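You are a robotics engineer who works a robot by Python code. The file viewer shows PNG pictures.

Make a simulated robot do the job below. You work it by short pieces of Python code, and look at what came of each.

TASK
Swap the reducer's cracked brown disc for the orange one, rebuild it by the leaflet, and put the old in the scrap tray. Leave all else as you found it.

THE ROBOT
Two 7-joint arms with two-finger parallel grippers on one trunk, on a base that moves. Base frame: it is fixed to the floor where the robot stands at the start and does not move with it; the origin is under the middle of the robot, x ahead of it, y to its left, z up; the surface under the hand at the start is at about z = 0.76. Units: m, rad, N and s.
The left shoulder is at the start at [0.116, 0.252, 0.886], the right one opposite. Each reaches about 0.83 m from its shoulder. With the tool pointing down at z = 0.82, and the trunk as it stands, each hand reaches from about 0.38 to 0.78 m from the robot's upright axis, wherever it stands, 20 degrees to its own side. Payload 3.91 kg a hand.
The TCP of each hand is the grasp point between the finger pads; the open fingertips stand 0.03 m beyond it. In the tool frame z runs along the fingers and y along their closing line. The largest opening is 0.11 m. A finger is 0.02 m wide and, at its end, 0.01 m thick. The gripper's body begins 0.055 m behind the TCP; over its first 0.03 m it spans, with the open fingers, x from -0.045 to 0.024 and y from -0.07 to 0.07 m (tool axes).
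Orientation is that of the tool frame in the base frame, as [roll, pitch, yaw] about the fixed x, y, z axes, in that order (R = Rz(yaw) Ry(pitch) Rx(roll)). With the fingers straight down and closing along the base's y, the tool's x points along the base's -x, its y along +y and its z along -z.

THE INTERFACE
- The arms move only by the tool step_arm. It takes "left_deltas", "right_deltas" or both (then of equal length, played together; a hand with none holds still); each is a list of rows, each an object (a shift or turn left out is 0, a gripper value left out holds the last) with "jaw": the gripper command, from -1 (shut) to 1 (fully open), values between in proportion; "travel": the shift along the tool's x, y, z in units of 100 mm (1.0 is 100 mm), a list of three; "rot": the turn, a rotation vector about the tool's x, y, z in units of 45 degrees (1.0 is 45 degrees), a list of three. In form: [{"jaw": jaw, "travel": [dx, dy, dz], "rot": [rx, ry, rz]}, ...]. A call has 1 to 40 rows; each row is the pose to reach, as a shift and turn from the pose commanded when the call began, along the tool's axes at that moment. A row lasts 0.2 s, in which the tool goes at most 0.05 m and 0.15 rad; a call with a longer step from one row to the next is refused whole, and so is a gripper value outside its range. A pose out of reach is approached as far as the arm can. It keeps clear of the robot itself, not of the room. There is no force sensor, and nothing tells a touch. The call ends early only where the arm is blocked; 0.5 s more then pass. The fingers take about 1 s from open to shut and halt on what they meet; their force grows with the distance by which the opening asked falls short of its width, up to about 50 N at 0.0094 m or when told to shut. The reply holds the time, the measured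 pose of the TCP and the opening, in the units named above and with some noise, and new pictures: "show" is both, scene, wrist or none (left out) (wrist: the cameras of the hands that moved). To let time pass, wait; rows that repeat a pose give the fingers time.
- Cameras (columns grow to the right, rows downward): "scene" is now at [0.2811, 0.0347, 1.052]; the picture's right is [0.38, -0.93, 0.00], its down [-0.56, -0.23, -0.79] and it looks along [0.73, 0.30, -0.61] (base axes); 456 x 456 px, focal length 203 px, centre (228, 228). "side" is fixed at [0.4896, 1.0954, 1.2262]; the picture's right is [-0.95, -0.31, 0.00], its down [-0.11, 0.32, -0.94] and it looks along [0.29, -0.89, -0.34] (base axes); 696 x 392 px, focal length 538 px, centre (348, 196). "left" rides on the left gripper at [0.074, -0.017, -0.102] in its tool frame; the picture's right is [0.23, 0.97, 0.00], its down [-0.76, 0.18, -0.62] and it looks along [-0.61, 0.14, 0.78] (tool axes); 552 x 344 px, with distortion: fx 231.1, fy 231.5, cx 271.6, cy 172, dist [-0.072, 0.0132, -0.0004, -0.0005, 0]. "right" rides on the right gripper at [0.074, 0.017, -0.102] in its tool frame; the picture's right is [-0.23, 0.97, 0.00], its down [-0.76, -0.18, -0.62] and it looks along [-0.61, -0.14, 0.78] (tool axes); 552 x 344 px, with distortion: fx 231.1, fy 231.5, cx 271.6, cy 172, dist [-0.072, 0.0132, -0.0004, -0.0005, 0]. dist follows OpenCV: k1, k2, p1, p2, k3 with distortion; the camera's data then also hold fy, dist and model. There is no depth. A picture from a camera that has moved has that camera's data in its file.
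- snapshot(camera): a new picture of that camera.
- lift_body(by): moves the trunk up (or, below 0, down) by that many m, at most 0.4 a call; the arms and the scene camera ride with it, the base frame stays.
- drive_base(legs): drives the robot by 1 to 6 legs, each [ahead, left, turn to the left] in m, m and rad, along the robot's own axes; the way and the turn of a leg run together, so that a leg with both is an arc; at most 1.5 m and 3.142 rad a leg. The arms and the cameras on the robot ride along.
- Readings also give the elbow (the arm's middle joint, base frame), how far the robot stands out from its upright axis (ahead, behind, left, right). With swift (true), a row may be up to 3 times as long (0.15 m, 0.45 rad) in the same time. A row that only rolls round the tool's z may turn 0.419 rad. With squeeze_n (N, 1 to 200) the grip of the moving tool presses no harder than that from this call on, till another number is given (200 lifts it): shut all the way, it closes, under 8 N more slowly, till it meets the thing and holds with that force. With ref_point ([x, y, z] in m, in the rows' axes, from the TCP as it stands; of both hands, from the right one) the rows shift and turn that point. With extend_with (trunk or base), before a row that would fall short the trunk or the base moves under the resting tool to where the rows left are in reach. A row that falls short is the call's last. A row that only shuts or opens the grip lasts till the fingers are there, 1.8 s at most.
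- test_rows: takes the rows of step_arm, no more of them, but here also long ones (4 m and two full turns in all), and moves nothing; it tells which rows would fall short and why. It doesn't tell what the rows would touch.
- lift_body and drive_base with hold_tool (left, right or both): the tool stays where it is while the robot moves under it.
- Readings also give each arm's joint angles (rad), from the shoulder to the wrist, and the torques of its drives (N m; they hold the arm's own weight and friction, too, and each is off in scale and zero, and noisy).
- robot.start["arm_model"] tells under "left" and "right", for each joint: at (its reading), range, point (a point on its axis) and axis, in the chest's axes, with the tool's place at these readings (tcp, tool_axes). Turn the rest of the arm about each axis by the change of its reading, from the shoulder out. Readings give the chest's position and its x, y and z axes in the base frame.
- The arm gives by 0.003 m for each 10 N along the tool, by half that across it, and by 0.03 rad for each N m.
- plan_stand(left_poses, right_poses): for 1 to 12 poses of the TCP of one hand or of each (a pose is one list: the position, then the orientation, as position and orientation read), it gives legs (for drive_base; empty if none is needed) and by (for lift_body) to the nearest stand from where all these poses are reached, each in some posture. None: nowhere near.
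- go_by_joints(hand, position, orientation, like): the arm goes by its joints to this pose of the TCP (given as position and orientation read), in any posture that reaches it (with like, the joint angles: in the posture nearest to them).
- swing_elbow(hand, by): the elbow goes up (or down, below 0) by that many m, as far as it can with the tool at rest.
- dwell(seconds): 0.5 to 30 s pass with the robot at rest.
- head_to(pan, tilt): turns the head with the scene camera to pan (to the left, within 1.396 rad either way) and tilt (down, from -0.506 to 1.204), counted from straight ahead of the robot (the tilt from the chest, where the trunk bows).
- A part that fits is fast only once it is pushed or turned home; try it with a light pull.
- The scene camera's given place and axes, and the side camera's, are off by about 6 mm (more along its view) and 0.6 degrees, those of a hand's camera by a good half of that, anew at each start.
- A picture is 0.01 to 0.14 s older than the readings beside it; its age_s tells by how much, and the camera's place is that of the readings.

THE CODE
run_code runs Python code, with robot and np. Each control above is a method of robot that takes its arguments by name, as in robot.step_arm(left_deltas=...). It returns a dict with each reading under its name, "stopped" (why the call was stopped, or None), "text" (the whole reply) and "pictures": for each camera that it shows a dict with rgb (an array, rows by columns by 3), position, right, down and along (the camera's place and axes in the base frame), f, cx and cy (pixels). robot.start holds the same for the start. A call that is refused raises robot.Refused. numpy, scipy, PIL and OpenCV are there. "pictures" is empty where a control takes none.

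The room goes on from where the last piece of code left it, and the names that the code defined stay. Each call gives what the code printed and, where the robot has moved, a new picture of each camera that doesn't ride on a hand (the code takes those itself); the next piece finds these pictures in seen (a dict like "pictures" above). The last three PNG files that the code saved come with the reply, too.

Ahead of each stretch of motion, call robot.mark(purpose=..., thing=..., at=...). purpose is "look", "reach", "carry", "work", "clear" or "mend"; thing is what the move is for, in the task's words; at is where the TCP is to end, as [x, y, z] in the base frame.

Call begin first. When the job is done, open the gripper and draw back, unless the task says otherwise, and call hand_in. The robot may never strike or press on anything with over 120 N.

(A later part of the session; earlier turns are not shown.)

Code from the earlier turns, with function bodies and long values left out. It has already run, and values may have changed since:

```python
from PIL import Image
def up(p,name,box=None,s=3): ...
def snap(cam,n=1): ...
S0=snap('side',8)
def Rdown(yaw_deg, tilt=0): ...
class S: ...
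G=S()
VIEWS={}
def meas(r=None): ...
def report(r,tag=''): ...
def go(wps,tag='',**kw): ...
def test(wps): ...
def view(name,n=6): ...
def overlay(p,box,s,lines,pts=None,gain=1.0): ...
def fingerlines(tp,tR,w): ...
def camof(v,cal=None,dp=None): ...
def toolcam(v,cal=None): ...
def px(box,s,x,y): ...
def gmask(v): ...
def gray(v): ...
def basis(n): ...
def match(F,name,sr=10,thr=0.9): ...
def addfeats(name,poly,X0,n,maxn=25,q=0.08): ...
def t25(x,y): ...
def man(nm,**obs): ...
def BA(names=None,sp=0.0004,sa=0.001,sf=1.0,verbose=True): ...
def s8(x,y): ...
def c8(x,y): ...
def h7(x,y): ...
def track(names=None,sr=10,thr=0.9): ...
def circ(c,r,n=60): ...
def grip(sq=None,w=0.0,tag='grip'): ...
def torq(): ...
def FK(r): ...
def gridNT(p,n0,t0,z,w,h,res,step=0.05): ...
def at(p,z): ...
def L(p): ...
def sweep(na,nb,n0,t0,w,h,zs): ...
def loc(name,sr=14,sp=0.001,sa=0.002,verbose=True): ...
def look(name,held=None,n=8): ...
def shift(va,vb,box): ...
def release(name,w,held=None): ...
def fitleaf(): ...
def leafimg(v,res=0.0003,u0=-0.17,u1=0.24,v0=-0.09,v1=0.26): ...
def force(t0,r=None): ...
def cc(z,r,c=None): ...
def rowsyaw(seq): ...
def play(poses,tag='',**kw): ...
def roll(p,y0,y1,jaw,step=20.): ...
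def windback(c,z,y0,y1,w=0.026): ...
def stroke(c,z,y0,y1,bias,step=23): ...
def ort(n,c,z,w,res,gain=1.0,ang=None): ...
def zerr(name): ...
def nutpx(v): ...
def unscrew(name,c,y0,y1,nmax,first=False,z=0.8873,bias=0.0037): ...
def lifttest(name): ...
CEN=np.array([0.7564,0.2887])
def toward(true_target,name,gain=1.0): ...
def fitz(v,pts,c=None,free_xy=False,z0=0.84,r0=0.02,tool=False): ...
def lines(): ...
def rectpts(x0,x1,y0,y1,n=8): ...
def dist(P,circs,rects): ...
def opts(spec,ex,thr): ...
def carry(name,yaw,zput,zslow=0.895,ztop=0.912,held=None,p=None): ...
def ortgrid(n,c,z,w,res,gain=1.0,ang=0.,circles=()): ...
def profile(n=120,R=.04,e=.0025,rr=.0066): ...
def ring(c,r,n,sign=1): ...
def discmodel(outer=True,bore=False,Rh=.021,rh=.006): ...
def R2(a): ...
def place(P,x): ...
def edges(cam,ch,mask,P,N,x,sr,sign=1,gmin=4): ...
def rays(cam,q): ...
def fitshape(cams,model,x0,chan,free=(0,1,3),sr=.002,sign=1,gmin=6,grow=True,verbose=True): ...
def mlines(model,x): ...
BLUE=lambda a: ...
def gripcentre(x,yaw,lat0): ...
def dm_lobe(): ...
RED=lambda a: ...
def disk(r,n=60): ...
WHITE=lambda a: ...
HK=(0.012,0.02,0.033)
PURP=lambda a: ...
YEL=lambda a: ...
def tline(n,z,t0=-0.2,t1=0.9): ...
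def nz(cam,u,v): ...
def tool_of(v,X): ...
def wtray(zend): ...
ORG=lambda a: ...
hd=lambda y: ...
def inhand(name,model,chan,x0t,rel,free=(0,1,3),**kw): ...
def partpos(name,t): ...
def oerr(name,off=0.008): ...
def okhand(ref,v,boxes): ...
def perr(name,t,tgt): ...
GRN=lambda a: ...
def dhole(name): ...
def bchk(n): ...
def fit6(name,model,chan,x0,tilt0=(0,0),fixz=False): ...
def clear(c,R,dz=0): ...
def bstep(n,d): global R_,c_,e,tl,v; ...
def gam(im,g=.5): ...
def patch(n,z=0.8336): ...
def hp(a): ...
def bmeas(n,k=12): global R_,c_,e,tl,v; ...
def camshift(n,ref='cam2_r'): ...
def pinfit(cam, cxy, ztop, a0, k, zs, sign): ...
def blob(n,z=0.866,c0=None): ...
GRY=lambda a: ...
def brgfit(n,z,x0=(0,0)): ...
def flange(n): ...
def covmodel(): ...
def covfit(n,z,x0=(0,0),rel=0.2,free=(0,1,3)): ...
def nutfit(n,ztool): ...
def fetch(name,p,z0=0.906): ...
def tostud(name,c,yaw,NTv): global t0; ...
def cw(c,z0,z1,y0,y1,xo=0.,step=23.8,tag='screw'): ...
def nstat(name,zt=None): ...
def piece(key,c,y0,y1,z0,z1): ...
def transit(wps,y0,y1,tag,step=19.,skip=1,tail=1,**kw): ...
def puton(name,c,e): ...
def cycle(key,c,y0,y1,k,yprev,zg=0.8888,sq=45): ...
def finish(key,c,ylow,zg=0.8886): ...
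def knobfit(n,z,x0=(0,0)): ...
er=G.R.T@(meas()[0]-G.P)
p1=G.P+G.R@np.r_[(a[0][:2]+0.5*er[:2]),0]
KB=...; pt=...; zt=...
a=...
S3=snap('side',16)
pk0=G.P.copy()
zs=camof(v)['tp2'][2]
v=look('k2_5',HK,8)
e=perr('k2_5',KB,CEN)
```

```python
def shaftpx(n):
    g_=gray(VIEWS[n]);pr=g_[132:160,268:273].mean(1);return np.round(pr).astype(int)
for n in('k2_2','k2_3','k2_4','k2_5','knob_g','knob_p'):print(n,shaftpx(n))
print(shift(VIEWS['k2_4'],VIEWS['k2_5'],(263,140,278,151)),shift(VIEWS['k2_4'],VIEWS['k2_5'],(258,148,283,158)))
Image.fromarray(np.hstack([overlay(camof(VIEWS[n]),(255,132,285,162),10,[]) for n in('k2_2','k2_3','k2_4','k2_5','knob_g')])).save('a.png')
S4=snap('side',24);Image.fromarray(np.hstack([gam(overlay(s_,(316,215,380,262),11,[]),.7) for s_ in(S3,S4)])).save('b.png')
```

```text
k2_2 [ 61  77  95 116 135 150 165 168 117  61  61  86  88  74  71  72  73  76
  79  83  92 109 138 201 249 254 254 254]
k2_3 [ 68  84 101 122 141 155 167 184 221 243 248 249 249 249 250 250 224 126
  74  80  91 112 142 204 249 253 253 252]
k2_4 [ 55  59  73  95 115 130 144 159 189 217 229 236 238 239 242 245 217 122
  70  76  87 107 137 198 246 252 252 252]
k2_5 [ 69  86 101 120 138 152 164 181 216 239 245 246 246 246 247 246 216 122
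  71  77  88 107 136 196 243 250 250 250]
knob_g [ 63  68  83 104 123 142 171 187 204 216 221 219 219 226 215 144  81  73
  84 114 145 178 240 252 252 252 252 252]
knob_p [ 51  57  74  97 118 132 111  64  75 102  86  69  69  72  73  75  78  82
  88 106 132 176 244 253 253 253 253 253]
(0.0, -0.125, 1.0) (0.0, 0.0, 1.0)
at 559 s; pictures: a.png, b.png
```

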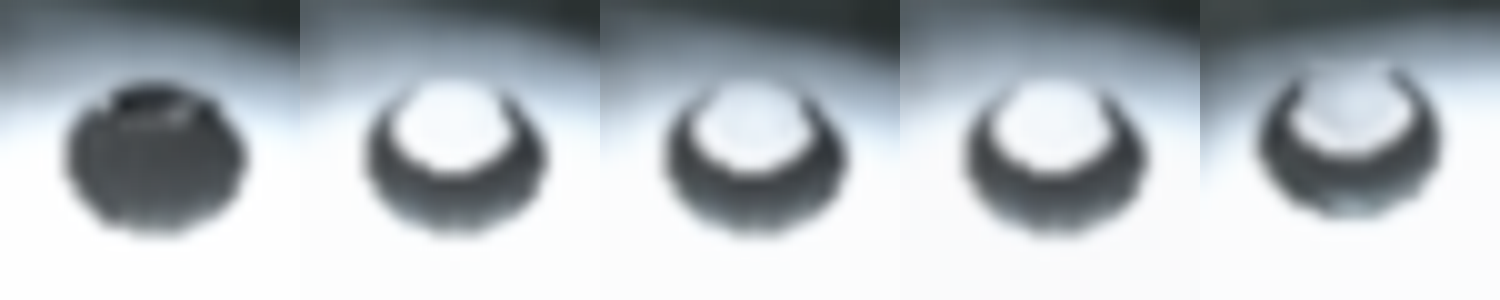

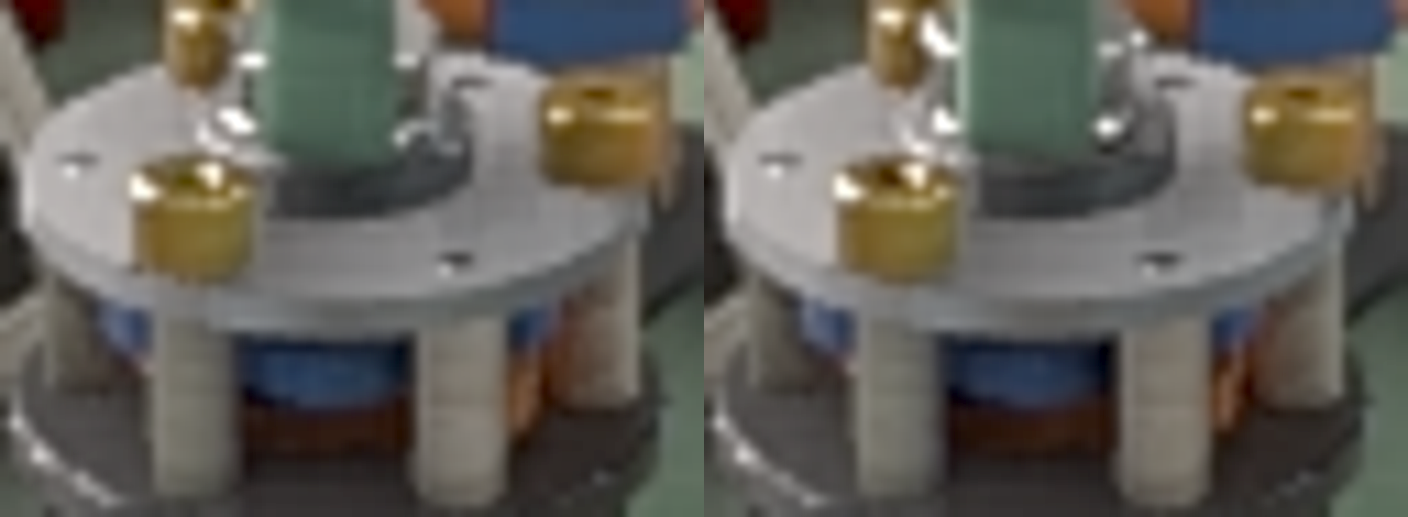

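```python
go([dict(p=np.array([0.7563,0.2879,0.8876]),v=0.0015)],'back down');v=look('k2_6',HK,8);e=perr('k2_6',KB,CEN)
pe=np.array([0.690,0.200,0.965])
robot.mark(purpose='clear',thing='knob',at=L(pe))
grip(None,0.042,'release');v=look('k2_r',HK,10);print(shaftpx('k2_r'))
go([dict(p=at(G.P,0.912),v=0.012),dict(p=at(G.P,0.945),v=0.03,r=0.025,w=0.07),dict(p=pe,w=0.11,yaw=20,v=0.035)],'draw back',squeeze_n=200)
v=look('end',None,12)
S5=snap('side',24);C5=snap('scene',24)
Image.fromarray(np.hstack([gam(overlay(s_,(310,200,390,290),8,[]),.8) for s_ in(S5,S0)])).save('a.png')
up(v,'b.png',None,2);up(C5,'c.png',(0,120,456,350),3)
```

```text
back down t=559.5 p [0.7558 0.2882 0.8891] yaw 15.79 err mm [-0.5  0.3  1.5] tool [0.4 0.4] mrad [ 0.2 -3.   3.3] open 30.7 
k2_6 loc [0.7561 0.2887 0.8896] yaw 15.78 true-cmd [-0.2  0.8  2. ] rot [ 0.8 -3.4  3.2] FK-true [ 0.9  1.5 -0.7] n 27 med 0.09
 err xy [-0.45  0.19] bottom z 0.8573 F [-0.  -1.1 -6.1]
release t=560.1 p [0.7556 0.2885 0.8865] yaw 15.79 err mm [-0.7  0.6 -1.1] tool [0.5 0.8] mrad [ 0.2 -3.   3.3] open 41.9 
k2_r loc [0.7562 0.2886 0.8874] yaw 15.77 true-cmd [-0.1  0.7 -0.2] rot [ 1.2 -3.8  3. ] FK-true [ 0.5  0.6 -0.4] n 26 med 0.11
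[ 71  90 107 126 144 160 174 188 203 212 224 248 252 252 252 252 252 252
 229 126  76  86  98 122 161 217 250 253]
draw back t=562.2 p [0.6902 0.1998 0.9629] yaw 19.86 err mm [ 0.2 -0.2 -2.1] tool [-0.1 -0.3] mrad [ 0.1 -2.1 -2.5] open 110.0 
end loc [0.6909 0.2    0.9639] yaw 19.89 true-cmd [ 0.9  0.  -1.1] rot [ 0.7 -3.2 -2. ] FK-true [-0.8  0.4 -1. ] n 8 med 0.19
at 562 s; pictures: scene, side, a.png, b.png, c.png
```

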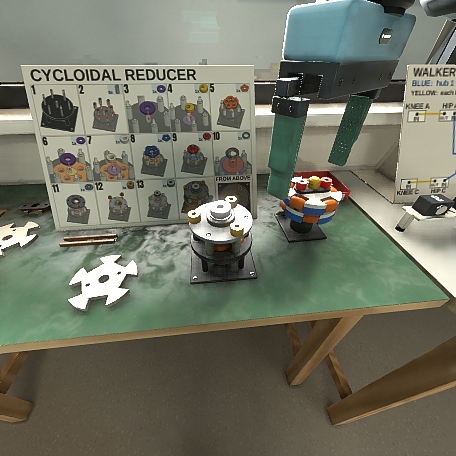

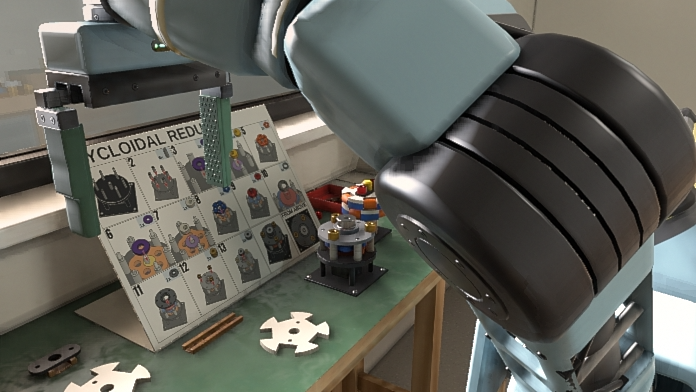

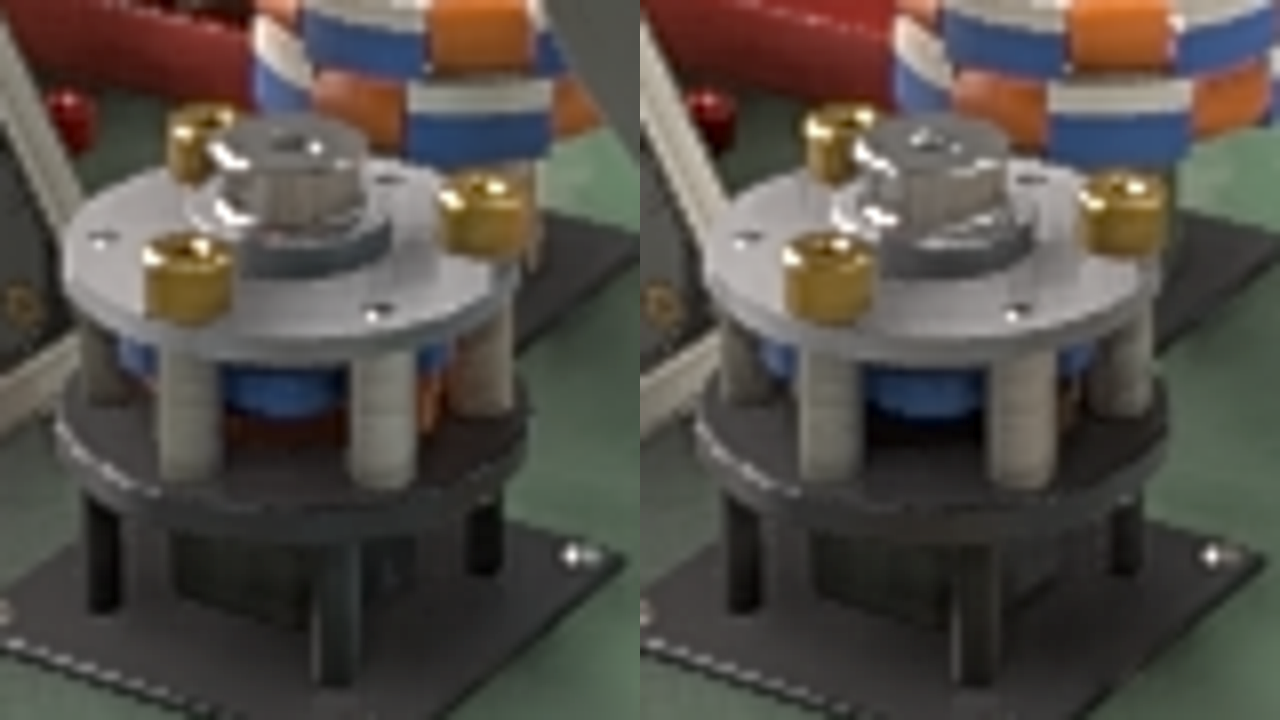

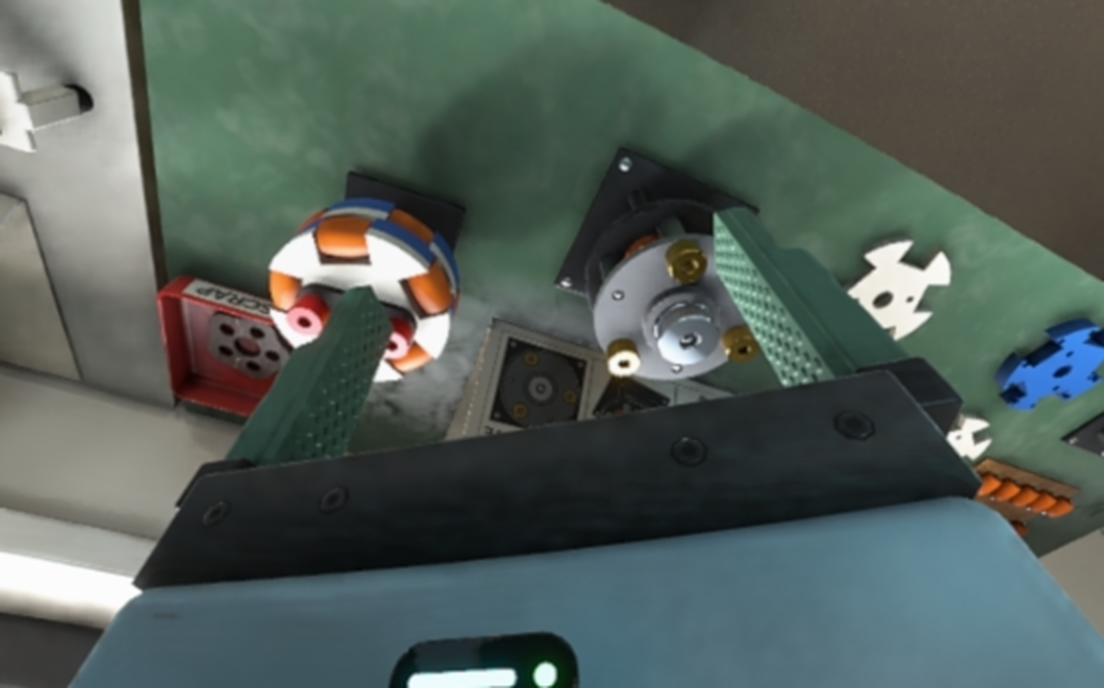

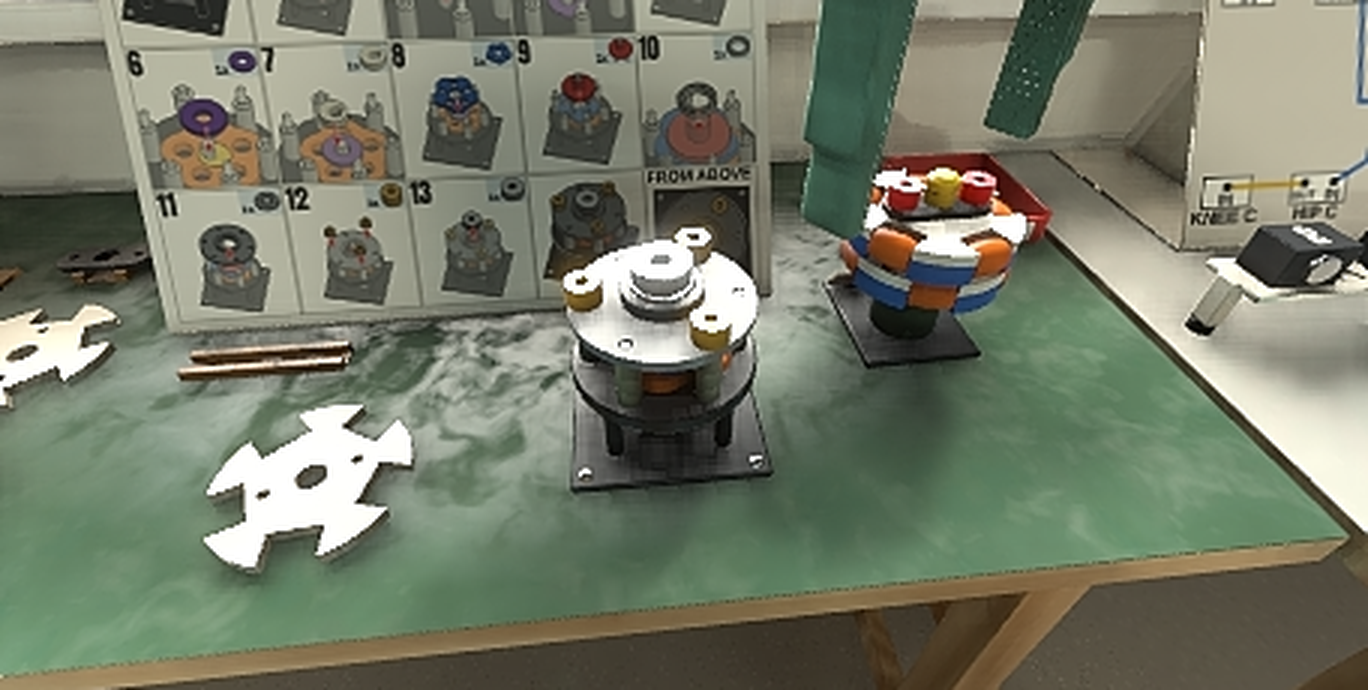

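```python
S5=snap('side',64)
def edge_y(s,x0,x1,y0,y1,ch=lambda a:a.mean(-1)):
    a=ch(s['rgb'].astype(float))[y0:y1,x0:x1].mean(1);return np.round(a).astype(int)
for nm,s_ in(('start',S0),('now',S5)):
    print(nm,'knob top',edge_y(s_,345,351,211,220,lambda a:a[...,0]-a[...,2]),edge_y(s_,345,351,211,220,lambda a:a[...,1]))
    print(nm,'blue',edge_y(s_,343,349,245,256,lambda a:a[...,2]))
for n in('k2_3','k2_4','k2_5','k2_6','k2_r','knob_g'):
    x=fitshape([camof(VIEWS[n])],disk(0.0053),np.r_[CEN[:2],0.872,0],GRY,free=(0,1),sign=-1,verbose=False);print(n,np.round(x[:2]*1000,2),np.round(camof(VIEWS[n])['tp2']*1000,1))
for ns in(['k2_r','end'],):
    x=fitshape([camof(VIEWS[n]) for n in ns],disk(0.0053),np.r_[CEN[:2],0.872,0],GRY,free=(0,1,2),sign=-1)
Image.fromarray(np.hstack([gam(overlay(s_,(332,208,362,240),22,[]),.8) for s_ in(S5,S0)])).save('a.png')
Image.fromarray(np.vstack([S0['rgb'][90:392,:480],S5['rgb'][90:392,:480]])).resize((960,1208),Image.LANCZOS).save('b.png')
Image.fromarray(np.hstack([gam(overlay(camof(VIEWS[n]),(215,70,325,190),4,[cc(0.872,0.0053,CEN[:2]),cc(0.856,0.0215,CEN[:2])]),.8) for n in('k2_3','k2_6','k2_r')])).save('c.png')
```

```text
start knob top [10  4  4  7  7  6  4  4  5] [81 67 64 84 92 97 96 84 88]
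start blue [65 29 45 58 64 66 59 19  6  3  4]
now knob top [7 0 0 5 7 7 7 7 7] [ 80  66  63  80  89  86  77 104  92]
now blue [59 30 51 63 66 68 56 22  8  6  6]
k2_3 [756.31 288.7 ] [756.9 288.5 888.7]
k2_4 [756.19 288.84] [756.5 288.7 888.9]
k2_5 [758.42 288.91] [757.9 288.7 890.5]
k2_6 [756.17 288.85] [756.1 288.7 889.6]
k2_r [756.28 288.86] [756.2 288.6 887.4]
knob_g [755.84 288.69] [757.2 288.6 889.3]
fit xyz [0.7601 0.289  0.8662] ang 0.00 grow [0.32 0.  ] n [52, 56] med 0.21
at 562 s; pictures: a.png, b.png, c.png
```

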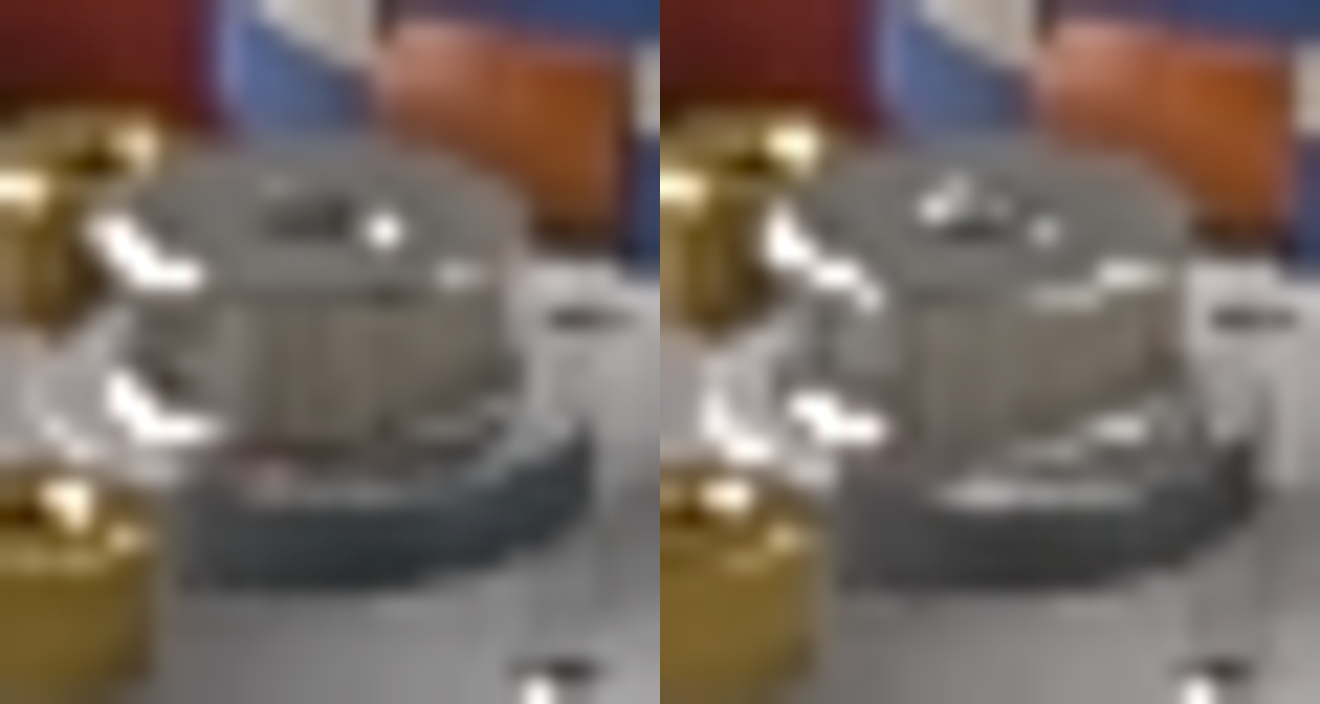

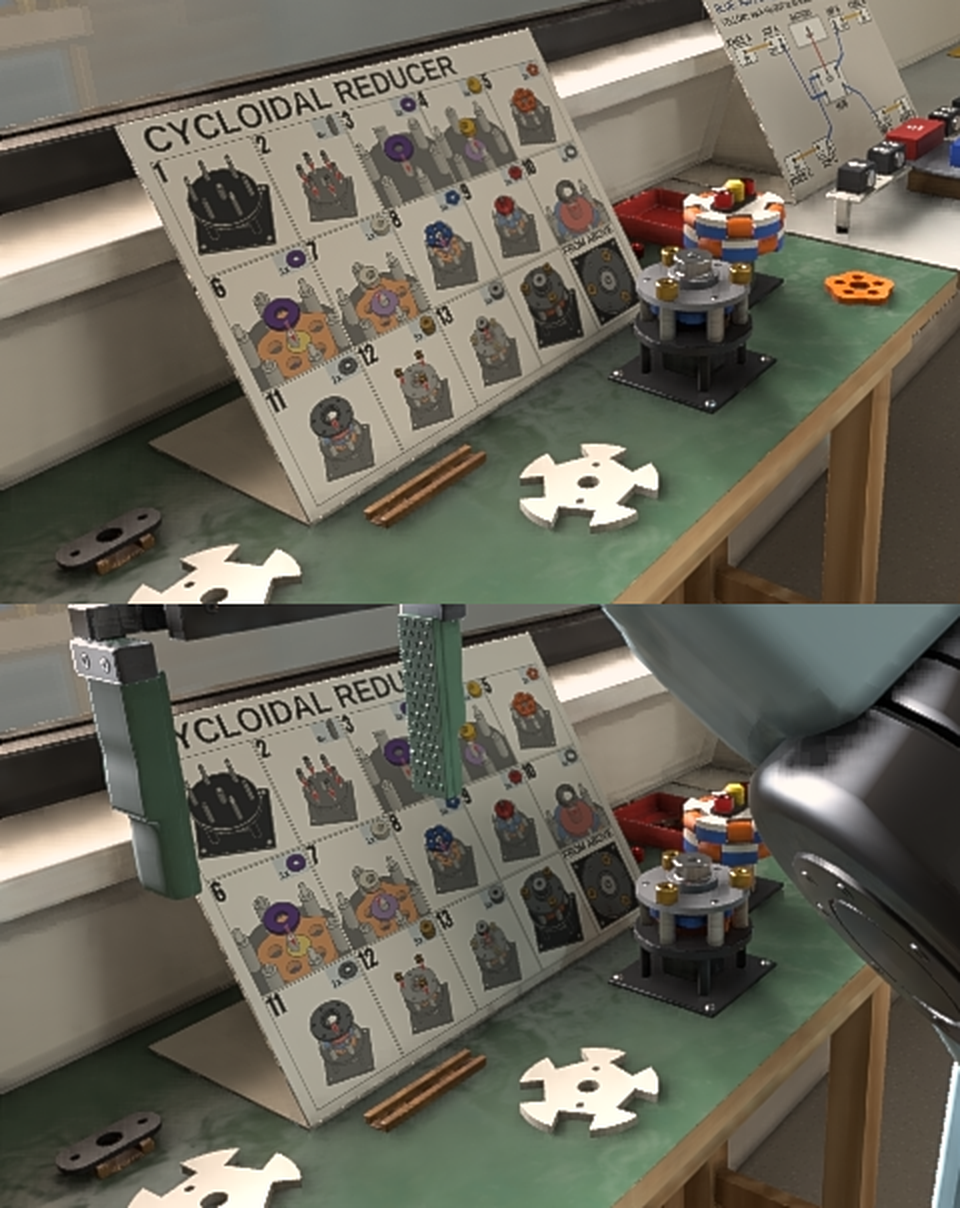

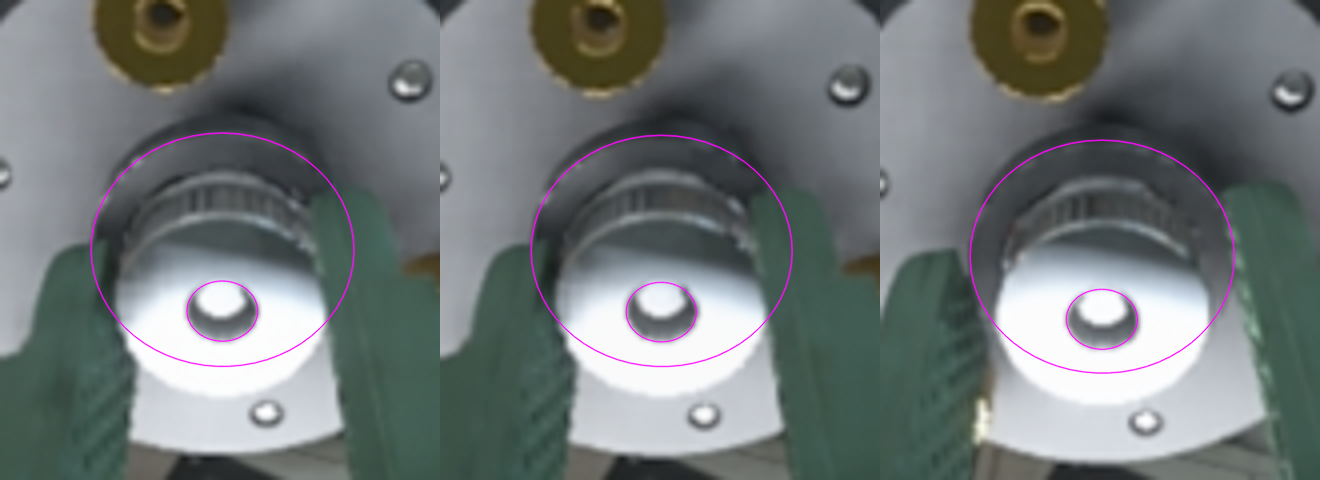

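Request:
hand_in()

```text
Handed in.
```

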